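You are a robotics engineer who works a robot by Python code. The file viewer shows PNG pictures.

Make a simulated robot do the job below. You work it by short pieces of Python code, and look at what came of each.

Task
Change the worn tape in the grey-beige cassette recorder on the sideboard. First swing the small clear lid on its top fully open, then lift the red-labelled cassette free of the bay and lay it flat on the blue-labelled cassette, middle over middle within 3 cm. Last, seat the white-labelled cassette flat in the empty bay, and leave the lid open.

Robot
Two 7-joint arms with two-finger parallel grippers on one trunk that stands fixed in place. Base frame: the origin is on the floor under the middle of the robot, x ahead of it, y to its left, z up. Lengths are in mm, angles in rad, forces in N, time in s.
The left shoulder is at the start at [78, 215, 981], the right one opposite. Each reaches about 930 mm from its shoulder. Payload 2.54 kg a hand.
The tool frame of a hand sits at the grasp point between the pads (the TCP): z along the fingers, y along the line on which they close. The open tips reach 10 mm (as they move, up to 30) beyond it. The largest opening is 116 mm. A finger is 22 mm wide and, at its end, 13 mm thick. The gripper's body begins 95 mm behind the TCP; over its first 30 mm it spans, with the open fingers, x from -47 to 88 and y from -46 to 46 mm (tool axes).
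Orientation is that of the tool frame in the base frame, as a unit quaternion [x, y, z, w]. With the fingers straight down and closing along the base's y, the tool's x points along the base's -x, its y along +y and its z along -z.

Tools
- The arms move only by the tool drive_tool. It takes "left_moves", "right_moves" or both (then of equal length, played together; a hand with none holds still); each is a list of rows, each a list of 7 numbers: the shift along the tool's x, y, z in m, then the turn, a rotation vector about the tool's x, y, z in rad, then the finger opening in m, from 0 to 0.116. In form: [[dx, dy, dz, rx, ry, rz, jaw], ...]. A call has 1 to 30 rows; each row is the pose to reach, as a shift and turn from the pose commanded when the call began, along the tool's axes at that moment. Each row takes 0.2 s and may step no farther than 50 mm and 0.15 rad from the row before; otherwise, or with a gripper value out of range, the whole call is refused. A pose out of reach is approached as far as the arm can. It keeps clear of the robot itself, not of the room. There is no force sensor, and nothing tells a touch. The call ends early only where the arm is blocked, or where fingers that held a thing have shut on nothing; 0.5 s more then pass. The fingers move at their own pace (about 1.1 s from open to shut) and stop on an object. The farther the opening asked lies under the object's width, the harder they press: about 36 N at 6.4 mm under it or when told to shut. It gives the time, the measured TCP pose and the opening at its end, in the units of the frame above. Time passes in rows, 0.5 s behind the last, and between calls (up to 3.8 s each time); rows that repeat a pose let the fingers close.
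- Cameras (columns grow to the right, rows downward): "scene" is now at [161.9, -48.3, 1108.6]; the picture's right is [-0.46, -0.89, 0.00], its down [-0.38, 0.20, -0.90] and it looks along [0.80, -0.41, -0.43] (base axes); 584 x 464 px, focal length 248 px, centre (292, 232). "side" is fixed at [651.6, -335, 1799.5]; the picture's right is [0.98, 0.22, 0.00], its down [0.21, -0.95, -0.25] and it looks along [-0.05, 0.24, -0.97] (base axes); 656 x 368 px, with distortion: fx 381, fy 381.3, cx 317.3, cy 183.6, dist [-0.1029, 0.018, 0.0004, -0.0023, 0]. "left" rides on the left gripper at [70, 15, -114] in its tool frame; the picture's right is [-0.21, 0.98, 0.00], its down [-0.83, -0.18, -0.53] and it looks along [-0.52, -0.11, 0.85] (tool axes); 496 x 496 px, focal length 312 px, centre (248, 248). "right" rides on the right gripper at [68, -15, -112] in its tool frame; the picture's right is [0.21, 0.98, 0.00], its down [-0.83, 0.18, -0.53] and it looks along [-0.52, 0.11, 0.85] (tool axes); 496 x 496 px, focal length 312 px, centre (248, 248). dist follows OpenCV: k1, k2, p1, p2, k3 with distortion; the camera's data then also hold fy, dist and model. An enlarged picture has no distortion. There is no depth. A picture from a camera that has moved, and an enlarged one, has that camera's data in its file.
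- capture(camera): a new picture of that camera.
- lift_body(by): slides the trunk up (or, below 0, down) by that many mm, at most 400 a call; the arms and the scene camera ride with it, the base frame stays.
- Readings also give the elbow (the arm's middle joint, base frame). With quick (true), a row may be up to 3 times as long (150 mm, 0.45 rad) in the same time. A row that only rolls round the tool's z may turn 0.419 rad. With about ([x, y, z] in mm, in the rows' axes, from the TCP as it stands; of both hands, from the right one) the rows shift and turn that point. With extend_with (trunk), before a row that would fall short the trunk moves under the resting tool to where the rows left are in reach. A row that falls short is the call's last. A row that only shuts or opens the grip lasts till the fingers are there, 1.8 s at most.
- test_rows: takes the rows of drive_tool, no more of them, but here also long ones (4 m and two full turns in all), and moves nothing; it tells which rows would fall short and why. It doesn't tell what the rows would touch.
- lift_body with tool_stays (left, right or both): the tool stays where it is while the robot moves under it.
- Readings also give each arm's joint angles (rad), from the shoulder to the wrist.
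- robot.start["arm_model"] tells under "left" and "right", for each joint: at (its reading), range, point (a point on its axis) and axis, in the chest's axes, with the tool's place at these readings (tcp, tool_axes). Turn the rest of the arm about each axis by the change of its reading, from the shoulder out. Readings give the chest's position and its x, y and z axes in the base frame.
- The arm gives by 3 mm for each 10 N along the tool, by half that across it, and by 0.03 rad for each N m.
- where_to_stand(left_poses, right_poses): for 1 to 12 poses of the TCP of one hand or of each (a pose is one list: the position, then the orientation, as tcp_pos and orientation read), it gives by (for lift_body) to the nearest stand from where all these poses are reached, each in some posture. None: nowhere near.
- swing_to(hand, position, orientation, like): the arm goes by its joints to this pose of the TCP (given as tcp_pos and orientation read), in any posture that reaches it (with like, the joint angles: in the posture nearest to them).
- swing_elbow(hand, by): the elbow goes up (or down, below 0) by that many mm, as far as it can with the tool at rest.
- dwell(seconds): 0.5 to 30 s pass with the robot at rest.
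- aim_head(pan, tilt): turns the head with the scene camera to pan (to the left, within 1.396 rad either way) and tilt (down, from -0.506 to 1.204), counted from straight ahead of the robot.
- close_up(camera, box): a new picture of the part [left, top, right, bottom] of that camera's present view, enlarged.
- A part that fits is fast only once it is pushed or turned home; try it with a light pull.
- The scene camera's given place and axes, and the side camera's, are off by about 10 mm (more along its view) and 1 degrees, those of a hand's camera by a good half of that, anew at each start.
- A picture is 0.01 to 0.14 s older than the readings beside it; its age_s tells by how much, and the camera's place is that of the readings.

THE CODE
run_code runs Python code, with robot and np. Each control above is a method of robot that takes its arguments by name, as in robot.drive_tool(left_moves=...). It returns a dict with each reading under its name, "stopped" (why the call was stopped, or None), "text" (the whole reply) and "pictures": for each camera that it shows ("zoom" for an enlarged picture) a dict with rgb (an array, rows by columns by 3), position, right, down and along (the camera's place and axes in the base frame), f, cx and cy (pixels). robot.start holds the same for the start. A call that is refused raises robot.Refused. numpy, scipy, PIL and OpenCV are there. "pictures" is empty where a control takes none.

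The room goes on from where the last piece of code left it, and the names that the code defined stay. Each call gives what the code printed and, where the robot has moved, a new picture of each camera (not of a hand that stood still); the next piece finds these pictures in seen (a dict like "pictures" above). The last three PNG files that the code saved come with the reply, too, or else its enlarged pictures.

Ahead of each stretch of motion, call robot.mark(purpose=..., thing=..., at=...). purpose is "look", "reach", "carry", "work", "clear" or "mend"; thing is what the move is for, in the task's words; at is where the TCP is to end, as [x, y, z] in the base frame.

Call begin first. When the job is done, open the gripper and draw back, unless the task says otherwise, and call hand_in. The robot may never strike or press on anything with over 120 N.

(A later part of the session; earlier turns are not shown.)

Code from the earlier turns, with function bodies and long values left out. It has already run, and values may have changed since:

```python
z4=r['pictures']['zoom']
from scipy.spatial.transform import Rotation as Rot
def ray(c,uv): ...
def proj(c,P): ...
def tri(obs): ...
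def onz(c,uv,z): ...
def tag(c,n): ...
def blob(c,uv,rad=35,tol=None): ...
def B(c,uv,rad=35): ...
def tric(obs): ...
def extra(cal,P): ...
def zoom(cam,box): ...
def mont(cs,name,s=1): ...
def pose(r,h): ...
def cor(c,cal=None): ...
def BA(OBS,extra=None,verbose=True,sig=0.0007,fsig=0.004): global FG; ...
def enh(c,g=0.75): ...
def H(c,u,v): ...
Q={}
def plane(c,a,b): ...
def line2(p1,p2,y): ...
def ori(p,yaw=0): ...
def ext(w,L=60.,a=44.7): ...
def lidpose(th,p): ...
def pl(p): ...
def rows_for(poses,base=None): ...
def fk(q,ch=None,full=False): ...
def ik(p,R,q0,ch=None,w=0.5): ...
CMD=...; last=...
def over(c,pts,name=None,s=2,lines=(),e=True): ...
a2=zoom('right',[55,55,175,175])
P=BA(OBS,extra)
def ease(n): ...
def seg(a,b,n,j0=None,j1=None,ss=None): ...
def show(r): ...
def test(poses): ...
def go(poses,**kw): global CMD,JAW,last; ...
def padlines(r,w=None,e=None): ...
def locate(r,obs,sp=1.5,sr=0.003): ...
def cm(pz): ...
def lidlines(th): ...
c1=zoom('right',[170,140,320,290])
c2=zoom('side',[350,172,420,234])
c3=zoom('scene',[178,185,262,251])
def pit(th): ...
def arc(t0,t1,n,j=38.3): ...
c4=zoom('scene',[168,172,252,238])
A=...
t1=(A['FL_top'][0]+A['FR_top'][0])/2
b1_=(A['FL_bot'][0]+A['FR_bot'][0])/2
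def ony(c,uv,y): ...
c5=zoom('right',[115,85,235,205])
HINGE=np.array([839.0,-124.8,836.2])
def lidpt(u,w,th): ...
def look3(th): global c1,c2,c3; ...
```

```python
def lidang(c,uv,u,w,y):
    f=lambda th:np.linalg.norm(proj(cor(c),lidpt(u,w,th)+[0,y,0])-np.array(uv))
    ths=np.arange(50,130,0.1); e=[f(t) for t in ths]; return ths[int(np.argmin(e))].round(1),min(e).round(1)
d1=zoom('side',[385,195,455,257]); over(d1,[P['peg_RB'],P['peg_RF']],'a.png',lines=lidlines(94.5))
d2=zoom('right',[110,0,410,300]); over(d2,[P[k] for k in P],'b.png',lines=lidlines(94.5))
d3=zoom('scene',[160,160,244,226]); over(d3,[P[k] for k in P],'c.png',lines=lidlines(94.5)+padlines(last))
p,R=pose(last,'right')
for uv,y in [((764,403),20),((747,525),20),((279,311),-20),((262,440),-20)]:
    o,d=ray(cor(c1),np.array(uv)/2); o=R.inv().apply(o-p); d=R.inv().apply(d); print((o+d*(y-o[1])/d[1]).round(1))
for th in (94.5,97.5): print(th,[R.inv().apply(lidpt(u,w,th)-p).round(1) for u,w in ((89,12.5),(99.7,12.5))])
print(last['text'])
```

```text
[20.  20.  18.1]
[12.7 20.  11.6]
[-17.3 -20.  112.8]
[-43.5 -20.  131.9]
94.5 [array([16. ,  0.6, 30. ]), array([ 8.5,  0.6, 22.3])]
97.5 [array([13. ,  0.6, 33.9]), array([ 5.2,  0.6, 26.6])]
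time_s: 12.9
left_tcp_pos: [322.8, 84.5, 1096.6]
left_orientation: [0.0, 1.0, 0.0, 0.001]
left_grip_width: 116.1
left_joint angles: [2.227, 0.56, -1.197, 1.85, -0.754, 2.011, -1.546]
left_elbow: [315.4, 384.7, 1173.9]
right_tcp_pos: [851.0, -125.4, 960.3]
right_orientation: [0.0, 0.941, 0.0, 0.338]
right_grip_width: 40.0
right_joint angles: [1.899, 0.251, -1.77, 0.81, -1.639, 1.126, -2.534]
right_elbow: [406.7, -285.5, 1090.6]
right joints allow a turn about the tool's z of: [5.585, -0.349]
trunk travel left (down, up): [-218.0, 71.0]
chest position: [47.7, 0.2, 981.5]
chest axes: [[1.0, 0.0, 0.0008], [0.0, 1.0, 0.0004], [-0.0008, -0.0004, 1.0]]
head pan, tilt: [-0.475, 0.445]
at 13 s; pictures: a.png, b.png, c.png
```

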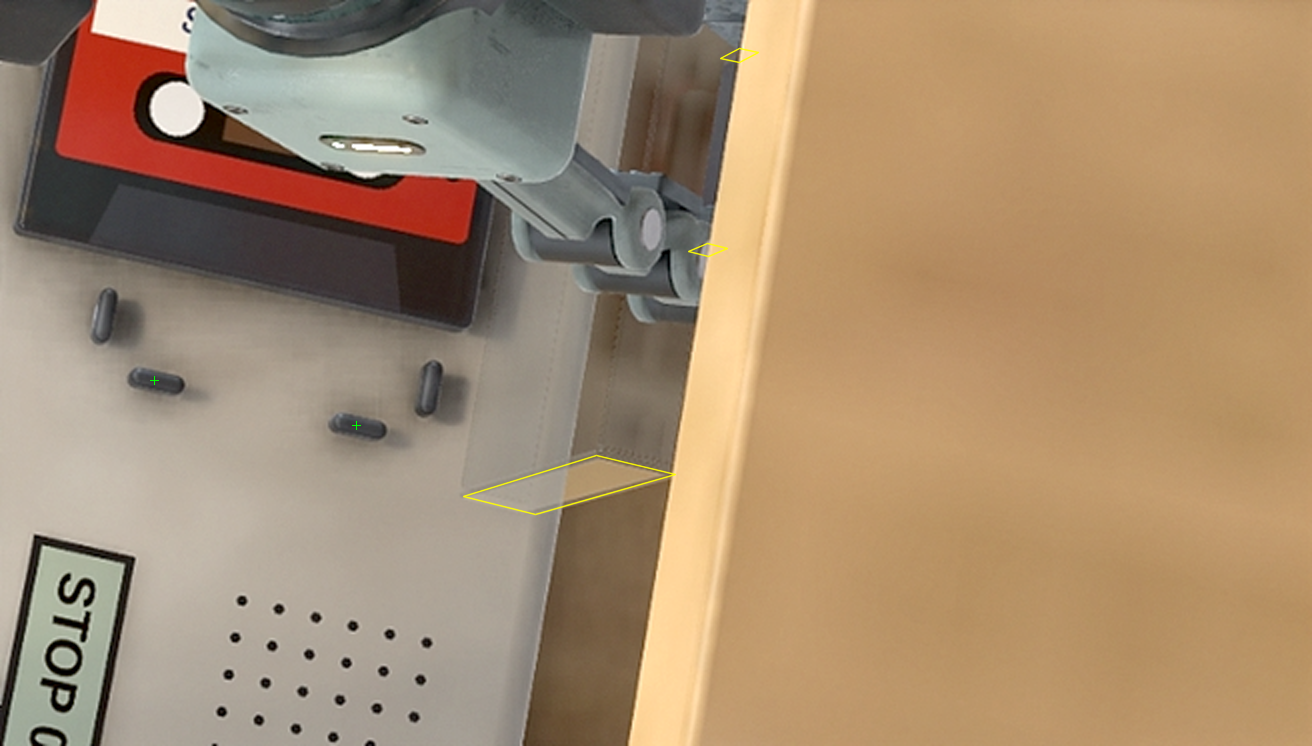

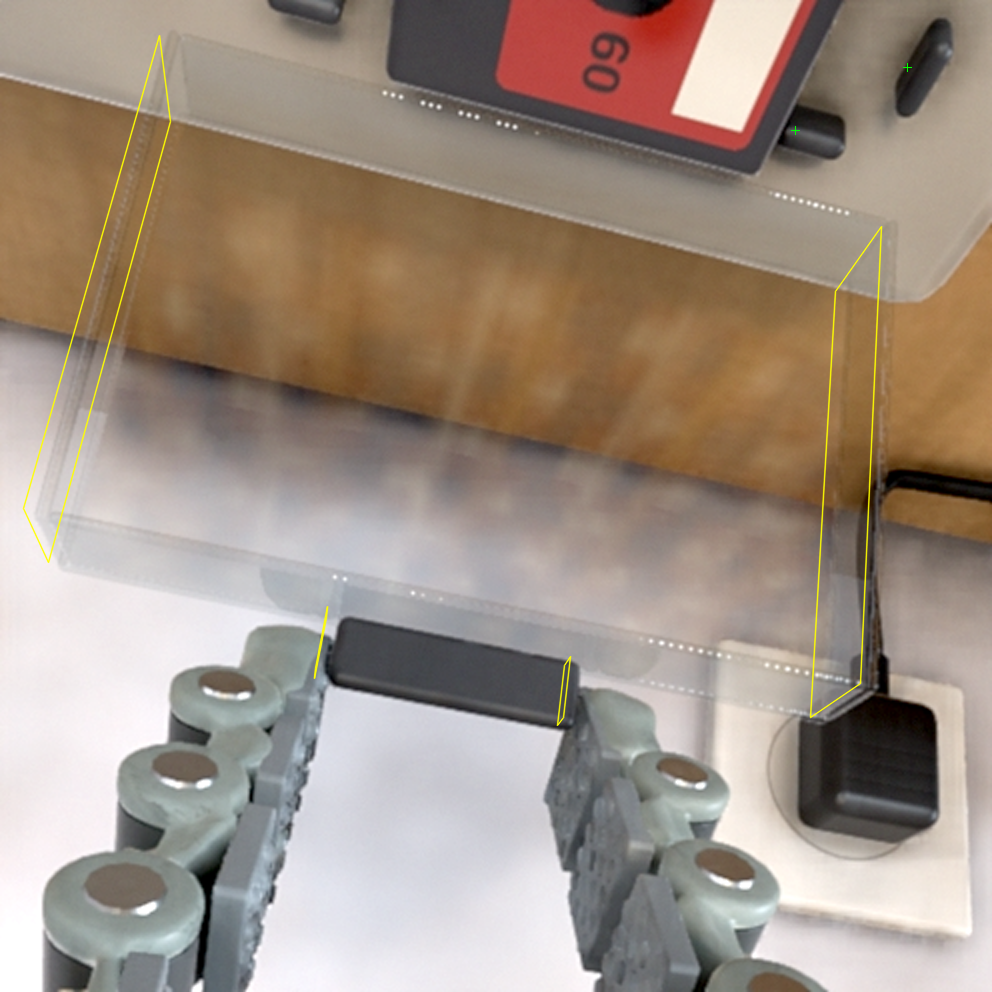

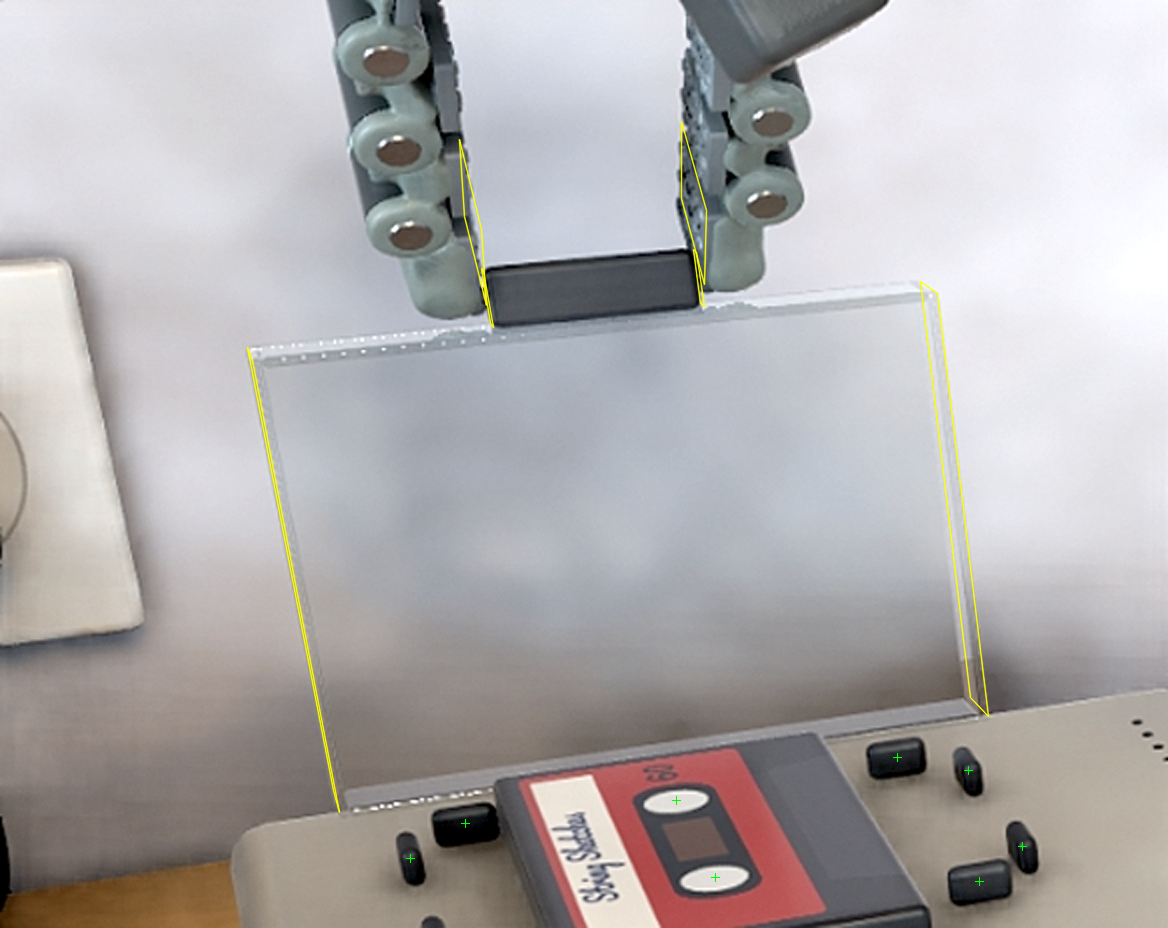

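```python
def hubside():
    c=zoom('side',[385,195,455,257]); uv=proj(cor(c),P['r_hub_front']); return c,onz(cor(c),blob(c,uv),P['r_hub_front'][2])
print('hub now',onz(cor(d1),blob(d1,(88,54)),P['r_hub_front'][2]),'start',onz(cor(z4),blob(z4,(269,175)),P['r_hub_front'][2]))
OFF=np.array([0.3,-1.0,0.0])
tgt=cm(lidpose(100.5,41))
r=go(seg(CMD,tgt,3,38.3,38.3))
d1b,h=hubside(); print('hub',h)
over(d1b,[P['peg_RB'],P['peg_RF']],'a.png',lines=lidlines(94.5))
c1b=zoom('right',[170,140,320,290]); over(c1b,[],'b.png')
c3=zoom('left',[130,365,250,485]); over(c3,[P['r_hub_front'],P['peg_LF']],'c.png',lines=lidlines(94.5));
```

```text
hub now [ 766.484 -113.236  844.561] start [ 762.267 -120.186  844.561]
t 13.8 stopped None tcp [ 854.9 -124.7  957.5] err [-1.9 -0.9  2.3] rot [-0.001  0.002 -0.003] grip 39.8 q [1.894, 0.253, -1.777, 0.815, -1.656, 1.098, -2.519] elbow [406.4, -283.6, 1087.0] chest [47.7, 0.5, 981.5]
hub [ 766.67  -113.479  844.561]
at 14 s; pictures: scene, right, side, a.png, b.png, c.png
```

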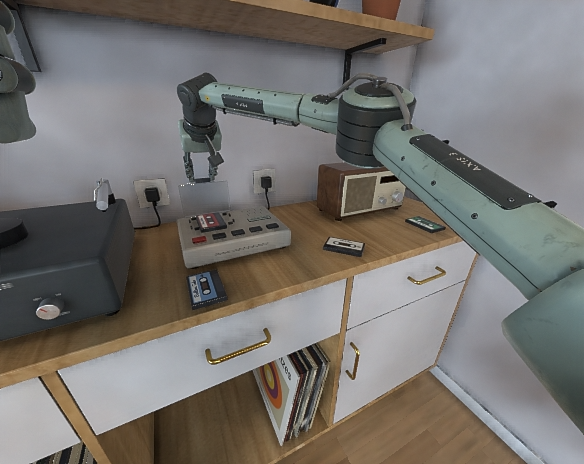

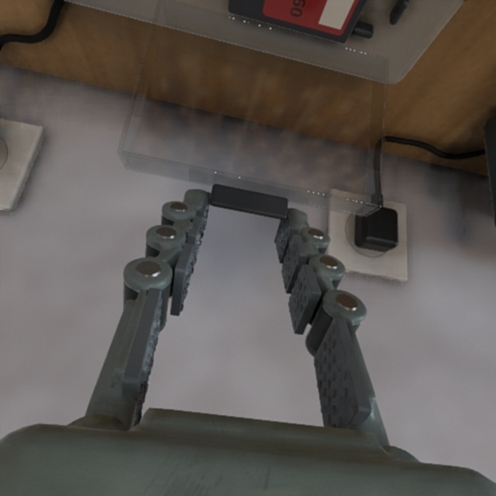

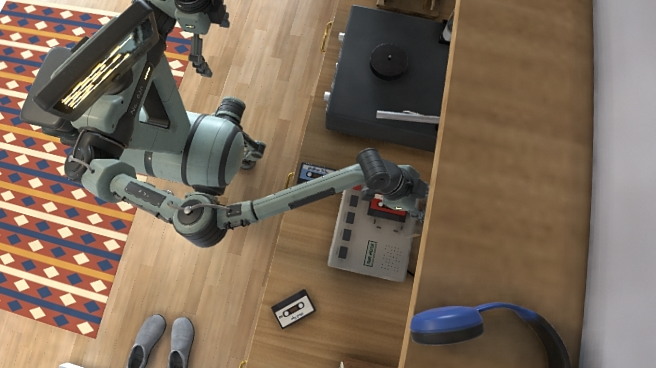

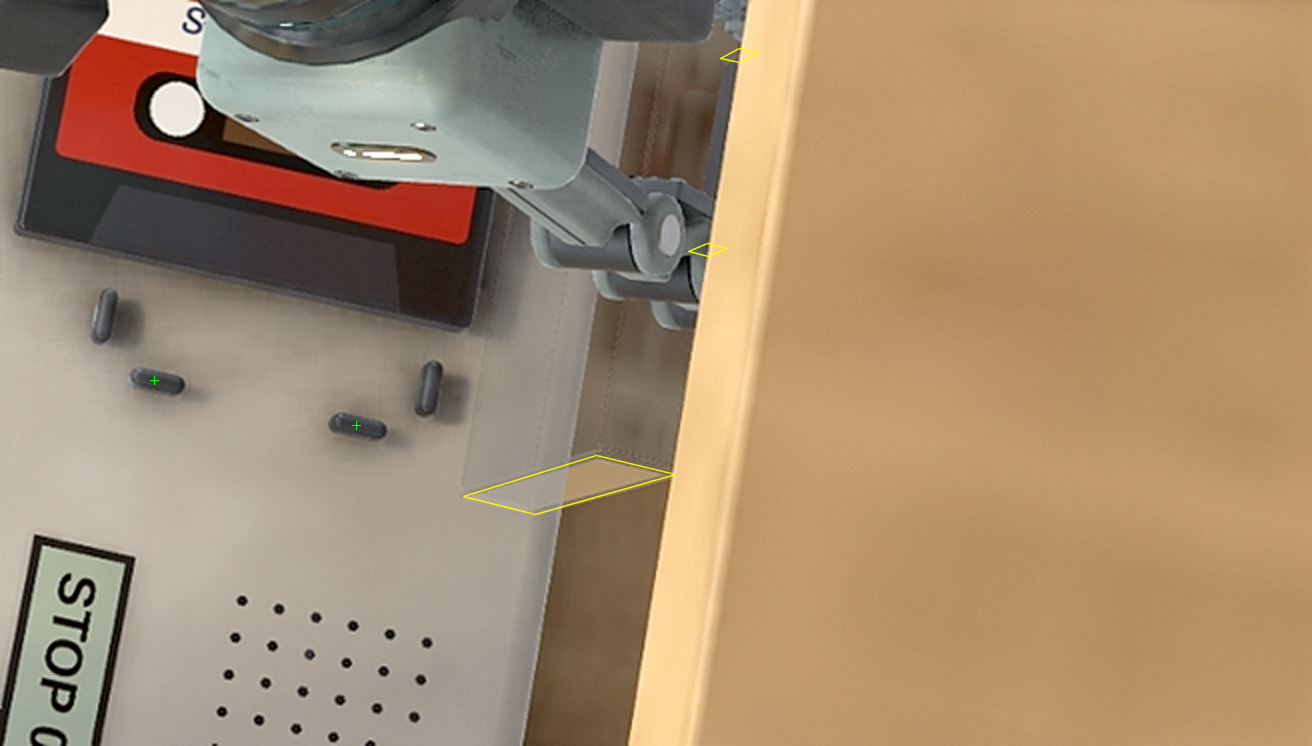

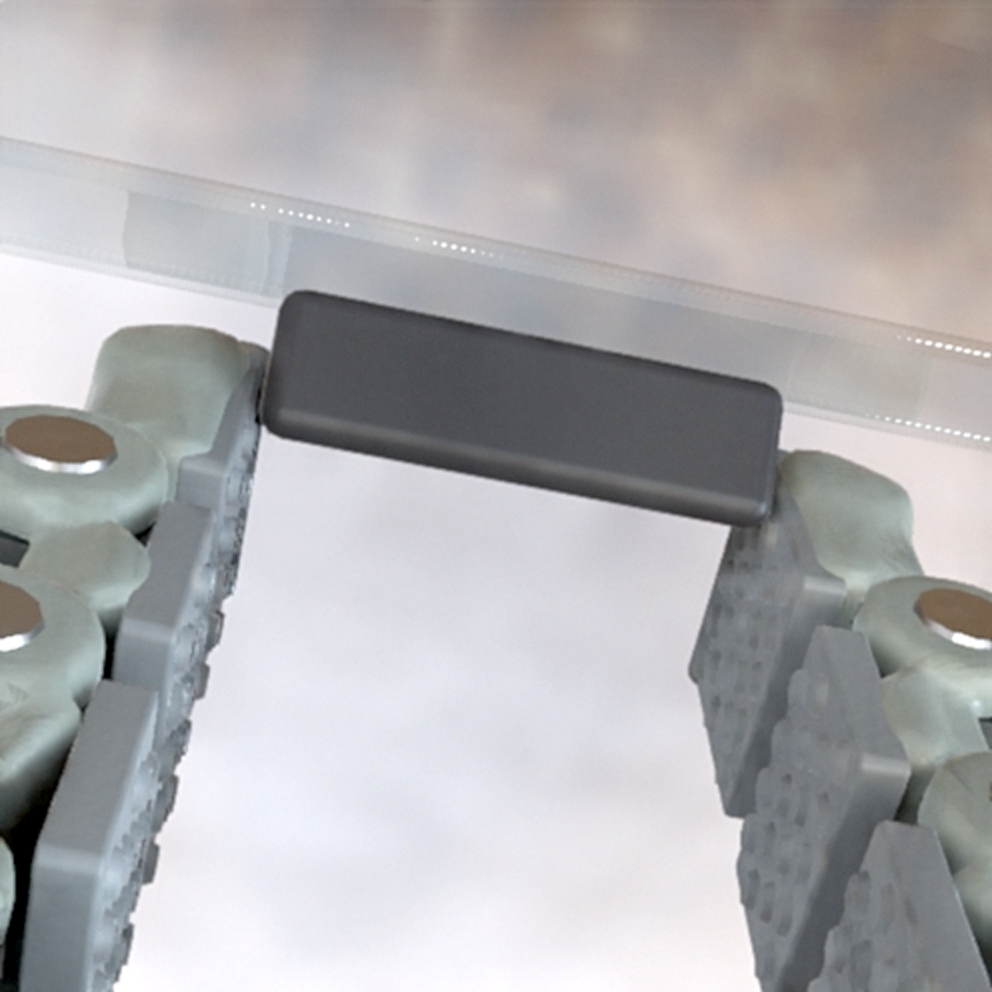

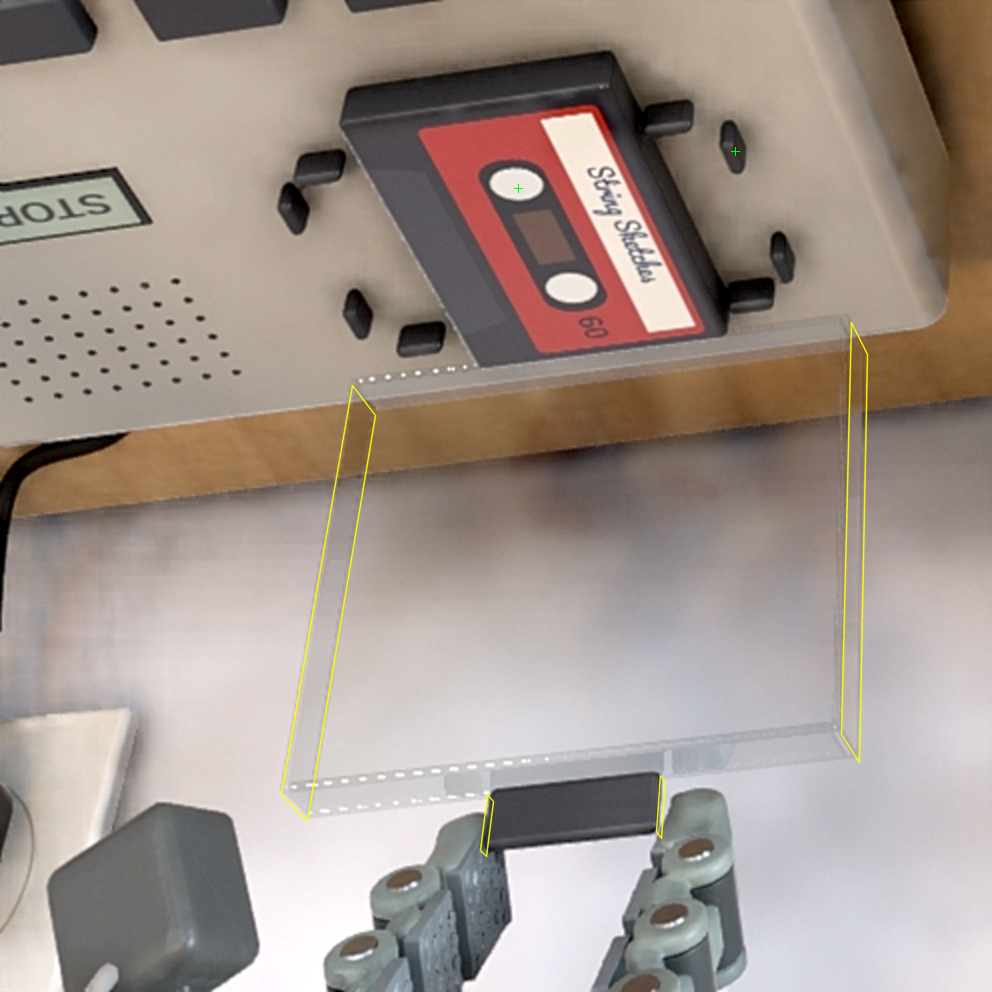

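```python
from scipy.interpolate import PchipInterpolator, CubicSpline
def flow(way,n,kind='pchip'):
    # way: list of (pos,R,jaw), first = start
    Ps=np.array([w[0] for w in way]); Rb=way[0][1]
    V=np.array([(Rb.inv()*w[1]).as_rotvec() for w in way]); J=np.array([w[2] for w in way],float)
    d=np.sqrt((np.diff(Ps,axis=0)**2).sum(1)+(200**2)*(np.diff(V,axis=0)**2).sum(1)); s=np.r_[0,np.cumsum(d)]/d.sum()
    I=PchipInterpolator if kind=='pchip' else CubicSpline
    fp,fv,fj=I(s,Ps),I(s,V),PchipInterpolator(s,J)
    out=[(fp(t),Rb*Rot.from_rotvec(fv(t)),float(np.clip(fj(t),0,116))) for t in ease(n)]
    al=[way[0]]+out
    print('max step',max(np.linalg.norm(a[0]-b[0]) for a,b in zip(al,al[1:])).round(1),round(max((a[1].inv()*b[1]).magnitude() for a,b in zip(al,al[1:])),3))
    return out
def tip(x,y,z,p,yaw=0,w=64):
    R=ori(p,yaw); return np.array([x,y,z],float)-R.apply([0,0,ext(w)+0.4]),R
print('tip now',CMD[0]+CMD[1].apply([0,0,30]))
OFF=np.array([0.3,-1.3,-1.0])
PP=21
way=[(*CMD,52),(*cm(tip(850,-124.8,948,39)),64),(*cm(tip(815,-123.5,940,32)),78),(*cm(tip(796,-121.5,900,24)),78),(*cm(tip(793,-121.1,862,PP)),78)]
path=flow(way,11)
for p,R,j in path: print((p+R.apply([11,0,ext(j)])).round(0),(p+R.apply([-11,0,ext(j)])).round(0),round(j))
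rest=[(*cm(tip(793,-121.1,839,PP)),60),(*cm(tip(790,-121.1,875,PP)),60),(*cm(tip(591,-69.5,860,PP)),60),(*cm(tip(591,-69.5,795,PP)),60),(*cm(tip(591,-69.5,850,PP)),60),
 (*cm(tip(602,-426,830,PP,-48,100)),116),(*cm(tip(602,-426,783,PP,-48,100)),116),(*cm(tip(602,-426,880,PP,-48,100)),116),(*cm(tip(794,-125,870,PP,0,100)),116),(*cm(tip(794,-125,839,PP,0,100)),116)]
test(path+rest);
```

```text
tip now [ 876.439 -123.8    932.58 ]
max step 20.7 0.072
[ 864. -124.  929.] [ 881. -124.  943.] 53
[ 856. -124.  936.] [ 873. -124.  950.] 57
[ 843. -124.  942.] [ 860. -124.  956.] 63
[ 824. -123.  942.] [ 842. -123.  955.] 71
[ 805. -122.  938.] [ 823. -122.  950.] 78
[ 793. -121.  926.] [ 813. -121.  937.] 78
[ 786. -120.  906.] [ 806. -120.  916.] 78
[ 783. -120.  889.] [ 803. -120.  898.] 78
[ 782. -120.  875.] [ 802. -120.  883.] 78
[ 781. -120.  865.] [ 802. -120.  873.] 78
[ 781. -120.  862.] [ 802. -120.  870.] 78
every row is in reach
at 14 s; pictures: scene, side
```

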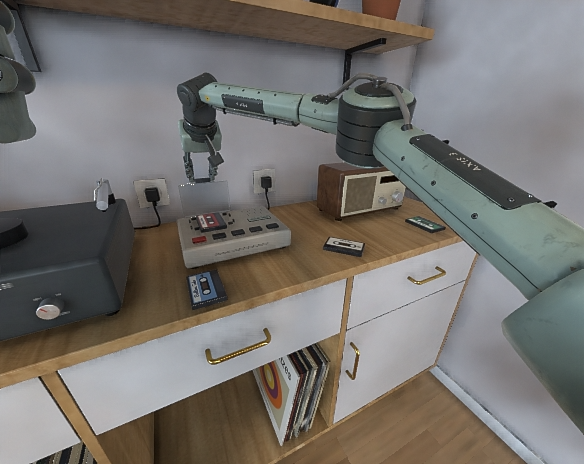

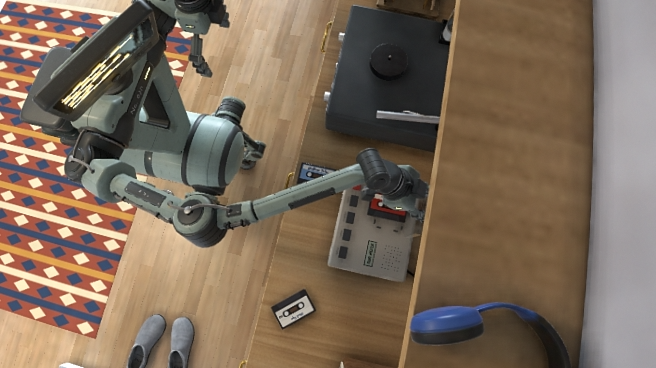

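```python
F=lambda v:[float(x) for x in v]
robot.mark(purpose='clear',thing='small clear lid',at=F(CMD[0]))
r=go([(*CMD,52)])
gr=tip(793,-121.1,839,PP)
robot.mark(purpose='reach',thing='red-labelled cassette',at=F(gr[0]))
r=go(path)
e1=zoom('right',[135,70,375,310]); over(e1,[P[k] for k in P],'a.png',lines=padlines(last))
e2=zoom('scene',[168,178,252,244]); over(e2,[P[k] for k in P],'b.png',lines=padlines(last)+lidlines(94.5))
e3=zoom('left',[130,365,250,485]); over(e3,[P[k] for k in P],'c.png',lines=padlines(last)+lidlines(94.5));
```

```text
t 14.6 stopped None tcp [ 855.6 -125.9  955.1] err [-1.2 -2.1 -0.1] rot [ 0.001  0.002 -0.002] grip 52.6 q [1.89, 0.253, -1.777, 0.812, -1.656, 1.094, -2.52] elbow [406.7, -284.1, 1087.6] chest [48.2, 0.4, 981.4]
t 17.1 stopped None tcp [ 782.8 -119.3  888.1] err [-0.1  0.5 -0.5] rot [ 0.003 -0.002 -0.004] grip 77.5 q [1.848, 0.279, -1.752, 0.881, -1.504, 1.356, -2.536] elbow [408.7, -293.1, 1071.9] chest [49.3, -0.5, 981.1]
at 17 s; pictures: scene, right, side, a.png, b.png, c.png
```

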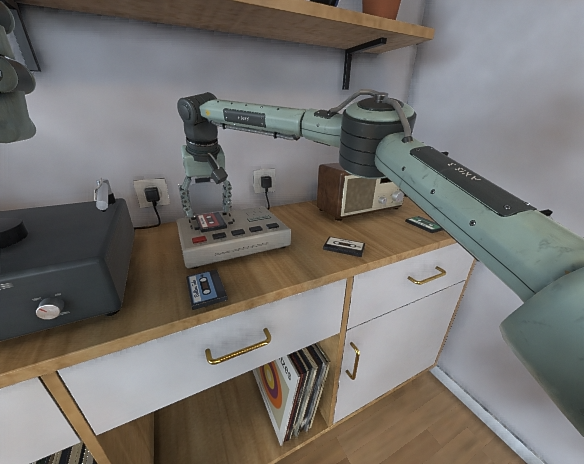

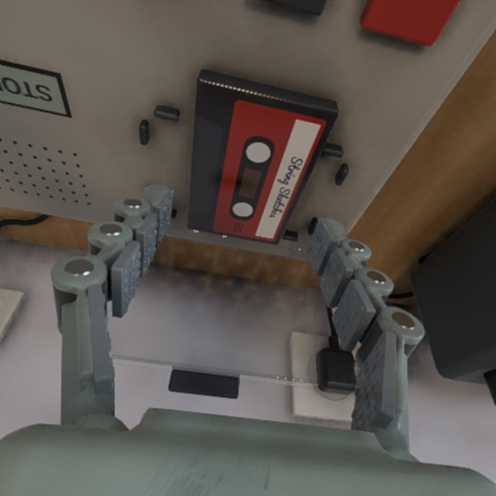

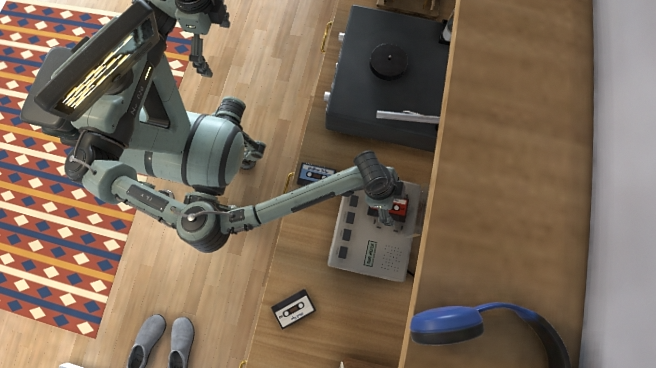

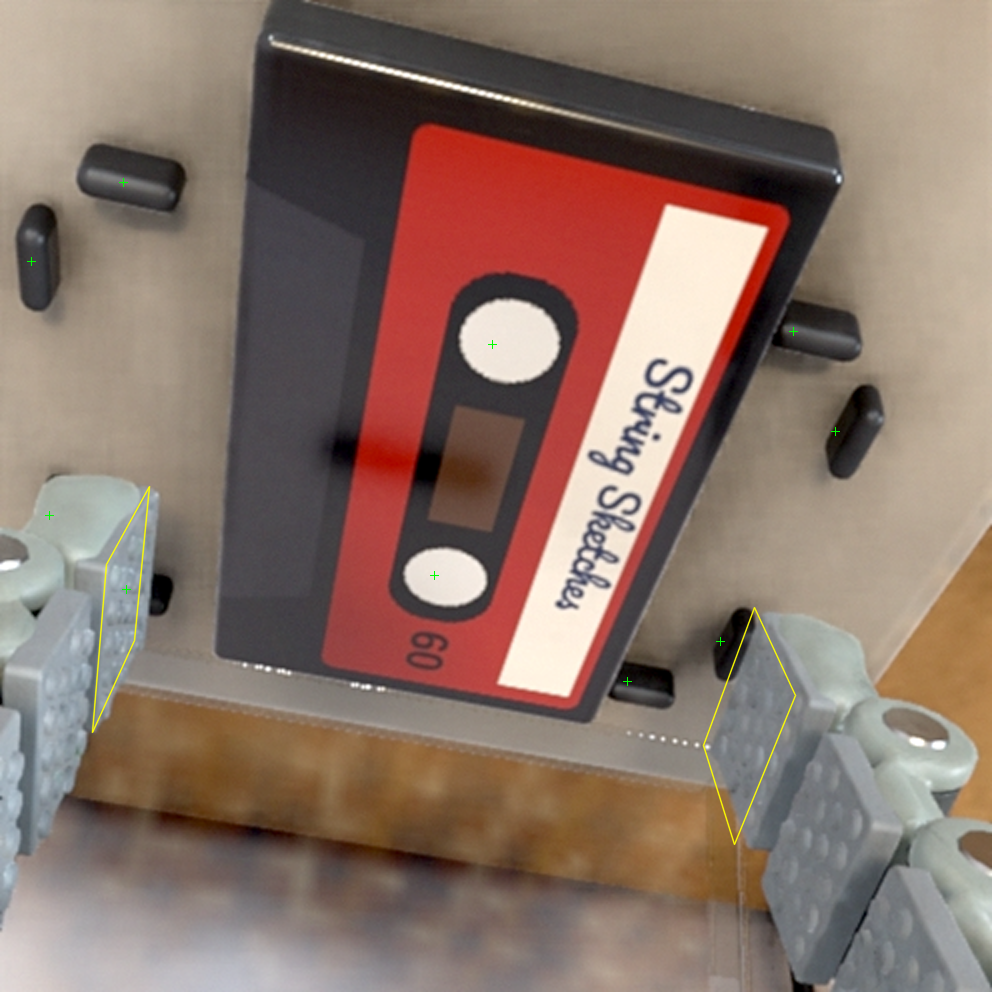

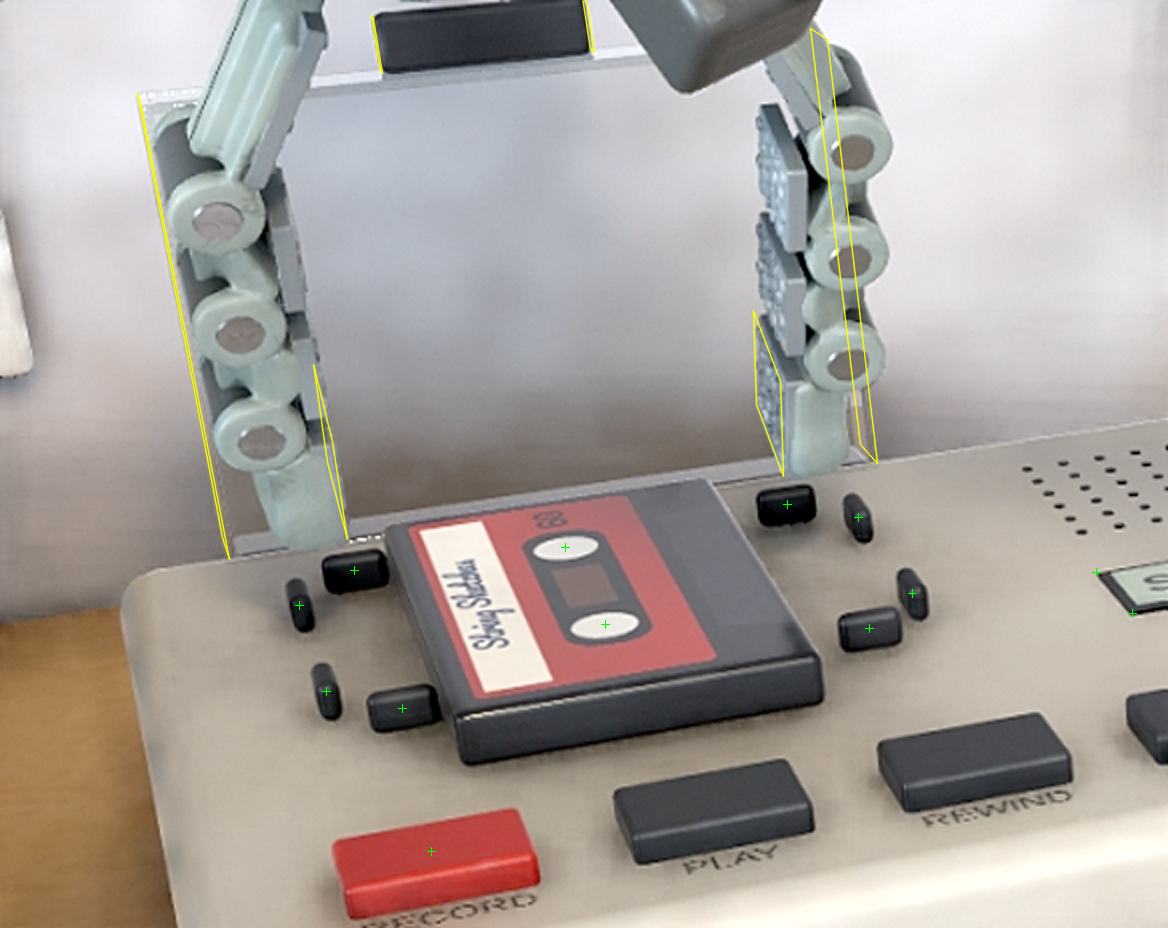

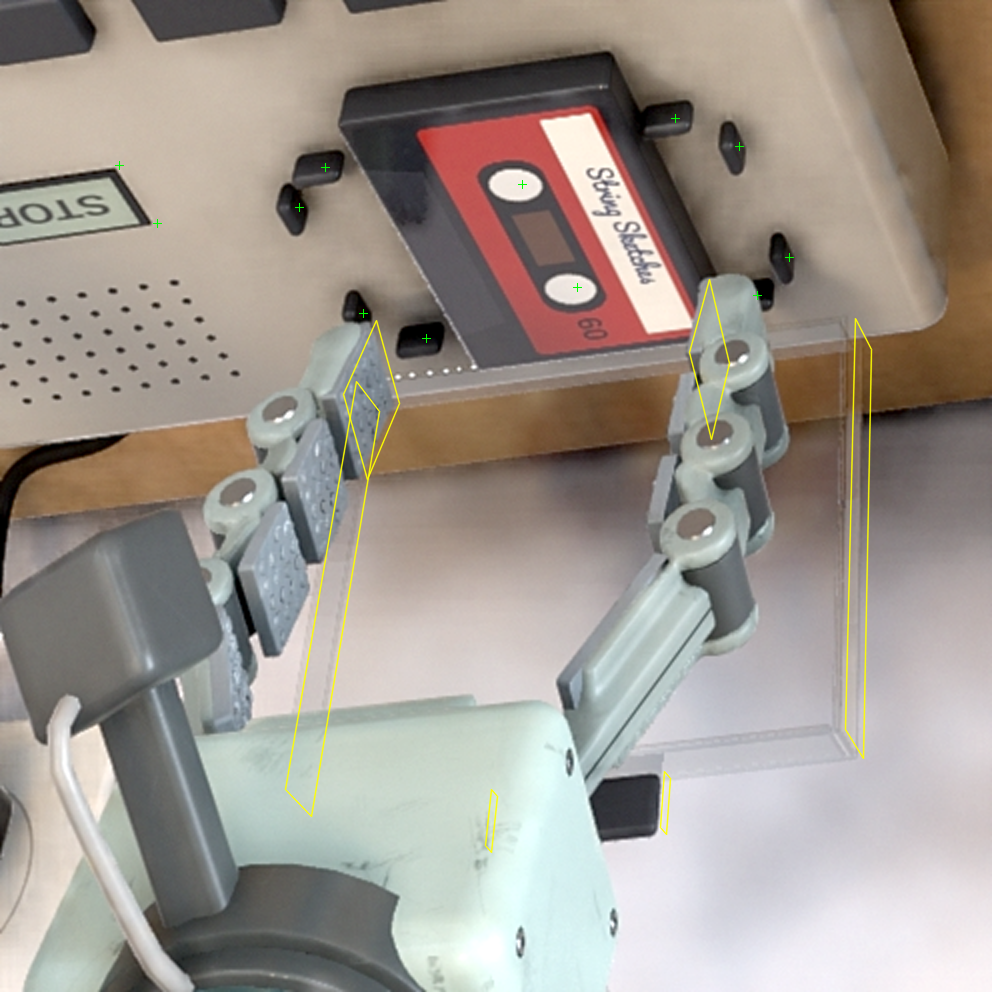

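```python
act=locate(last,[(B(e1,(255,170)),P['r_hub_front']),(B(e1,(223,288.5)),P['r_hub_back']),(H(e1,132,177),P['peg_FR']),(H(e1,38,258),P['peg_RF']),(H(e1,855,431),P['peg_LF'])],sp=2)
# speaker dots give the deck height
for o in ([H(d1,242,601),H(e2,1046,532),H(a2,799,637)],[H(d1,427,643),H(e2,1027,469),H(a2,842,788)]):
    pass
print(tric([H(d1,242,601),H(e2,1082,532),H(a2,799,637)]))
print(tric([H(d1,427,643),H(e2,1027,469),H(a2,842,788)]))
```

```text
vs reading [ 2.17 -1.54 -1.96] [ 0. -0.  0.] res [0.2 0.1 0.1 0.1 0.1]
vs cmd [ 2.08 -1.04 -2.43] [ 0.003 -0.002 -0.003]
(array([ 796.99 , -220.437,  833.596]), array([0.031, 0.136, 0.15 ]))
(array([ 837.202, -220.359,  833.523]), array([0.016, 0.209, 0.213]))
at 17 s; pictures: none, as the robot has not moved
```

```python
OFF=np.array([1.9,-1.1,-2.3])
gr=tip(793,-121.1,839.1,PP)
path=seg(CMD,cm(gr),4,78,78)+[(*cm(gr),58.5)]
r=go(path)
e1=zoom('right',[135,90,375,330]); over(e1,[P[k] for k in P],'a.png')
e2=zoom('scene',[168,178,252,244]); over(e2,[P[k] for k in P],'b.png');
```

```text
t 19.6 stopped None tcp [ 779.9 -119.5  867.7] err [-1.4  0.5  0.7] rot [-0.003  0.    -0.005] grip 64.1 q [1.826, 0.3, -1.765, 0.93, -1.524, 1.326, -2.505] elbow [408.0, -298.8, 1062.7] chest [49.2, -0.6, 981.1]
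at 20 s; pictures: scene, right, side, a.png, b.png
```

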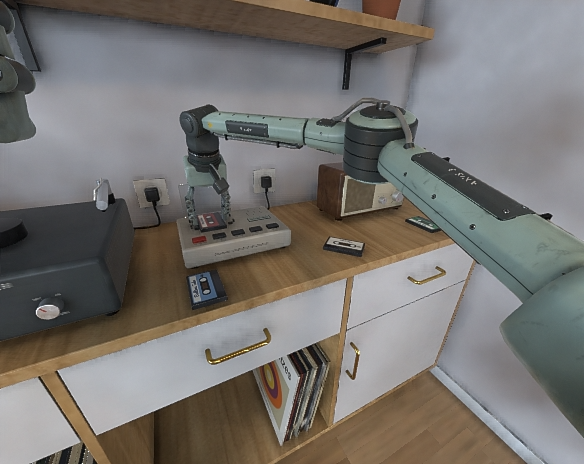

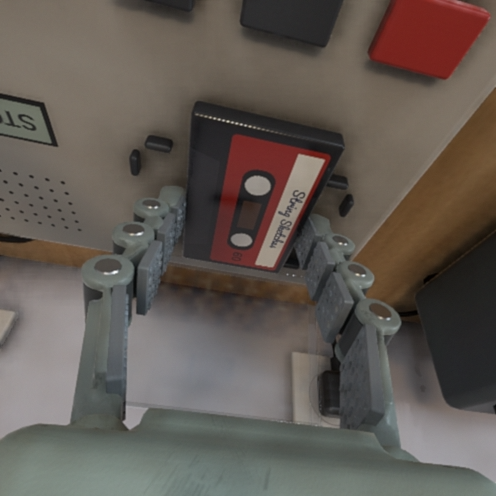

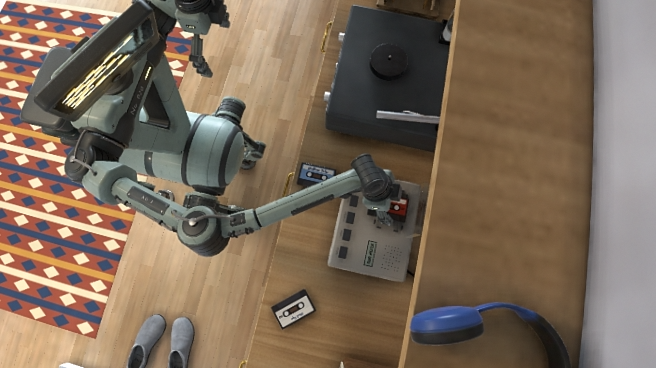

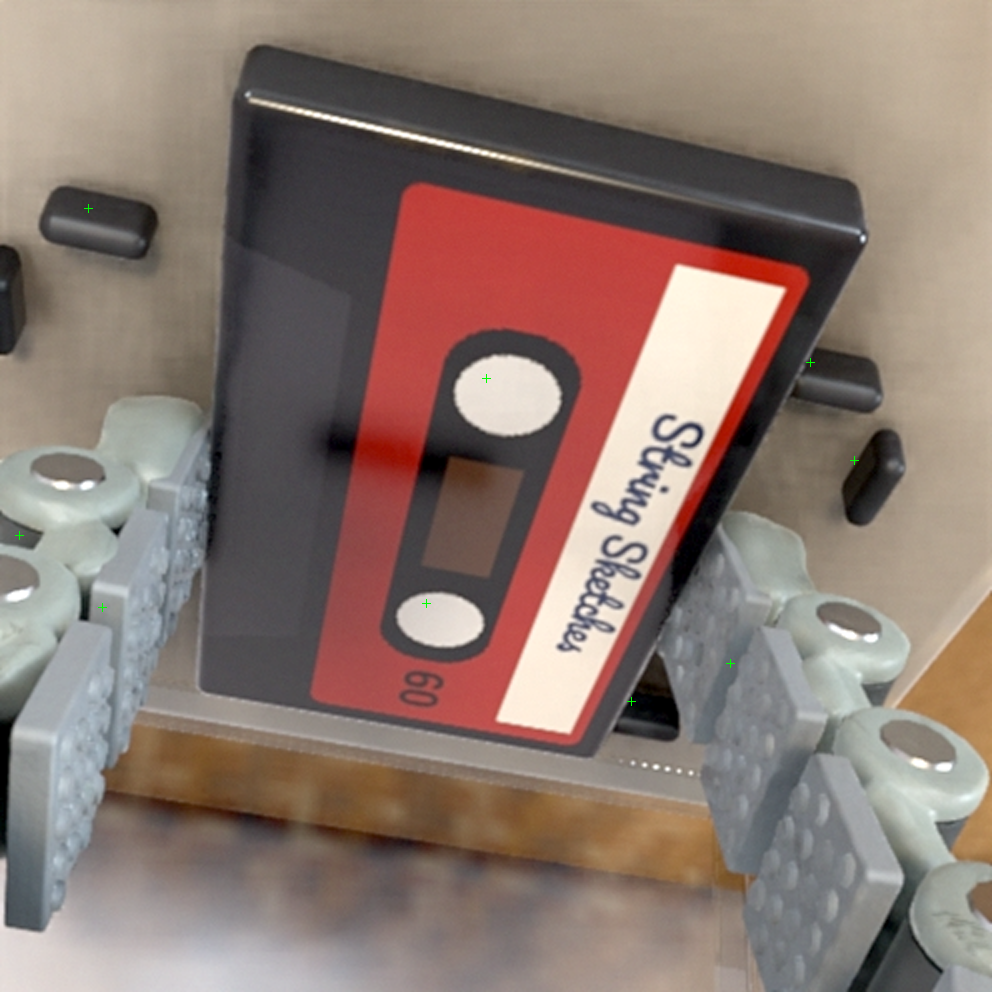

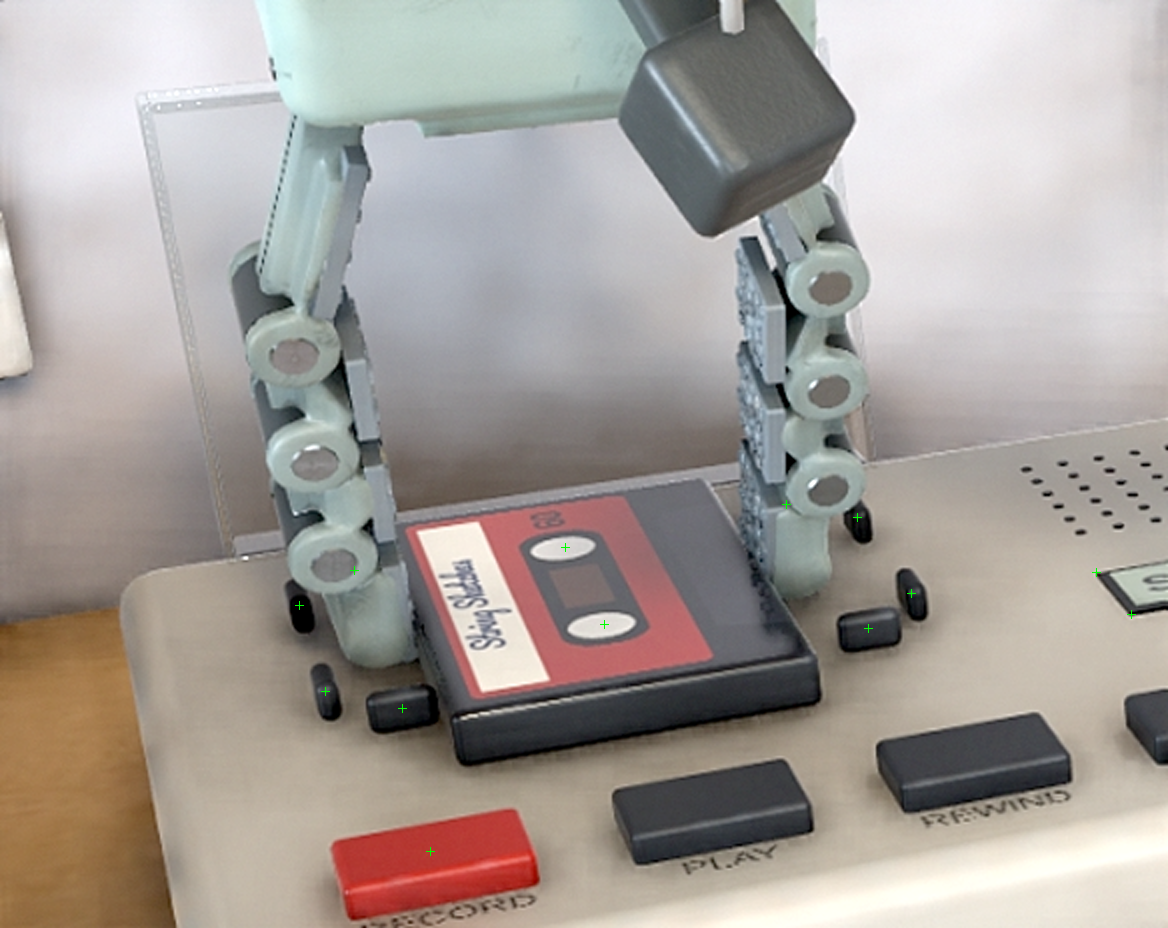

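```python
hubs_in_hand0=[blob(e1,(254,197)),blob(e1,(220,310))]
p0=CMD[0].copy(); Rg=CMD[1]
D=np.array([-202.4,51.5,-44.5])
robot.mark(purpose='carry',thing='red-labelled cassette',at=F(p0+D+OFF))
J=58.5
way=[(p0,Rg,J),(p0+[-1,0,18],Rg,J),(p0+[-25,4,44],Rg,J),(p0+[-110,28,48],Rg,J),(p0+[-188,48,22],Rg,J),(p0+D+[0,0,26],Rg,J),(p0+D+[0,0,4],Rg,J)]
path=flow(way,15)
if 'every row' in test(path):
    r=go(path)
    e1=zoom('right',[135,90,375,330]); print(hubs_in_hand0,[blob(e1,(254,197)),blob(e1,(220,310))])
    e2=zoom('scene',[163,245,247,311]); over(e2,[Q[k] for k in Q if k.startswith('blue')],'a.png');
    e3=zoom('left',[143,240,243,340]); over(e3,[Q[k] for k in Q if k.startswith('blue')],'b.png');
    e4=zoom('side',[282,145,352,207]); over(e4,[Q[k] for k in Q if k.startswith('blue')],'c.png');
```

```text
max step 33.5 0.0
every row is in reach
t 23.0 stopped None tcp [579.5 -67.2 828. ] err [0.6 1.3 1.5] rot [ 0.002  0.    -0.002] grip 64.1 q [1.96, 0.545, -1.852, 1.852, -1.628, 1.307, -1.827] elbow [365.6, -384.1, 1093.5] chest [48.1, 0.7, 980.1]
[(np.float64(253.82750301568154), np.float64(197.67189384800966)), (np.float64(220.3566703417861), np.float64(310.03472987872107))] [(np.float64(253.8770783847981), np.float64(197.7547505938242)), (np.float64(220.12390350877195), np.float64(310.2324561403509))]
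at 23 s; pictures: scene, right, side, a.png, b.png, c.png
```

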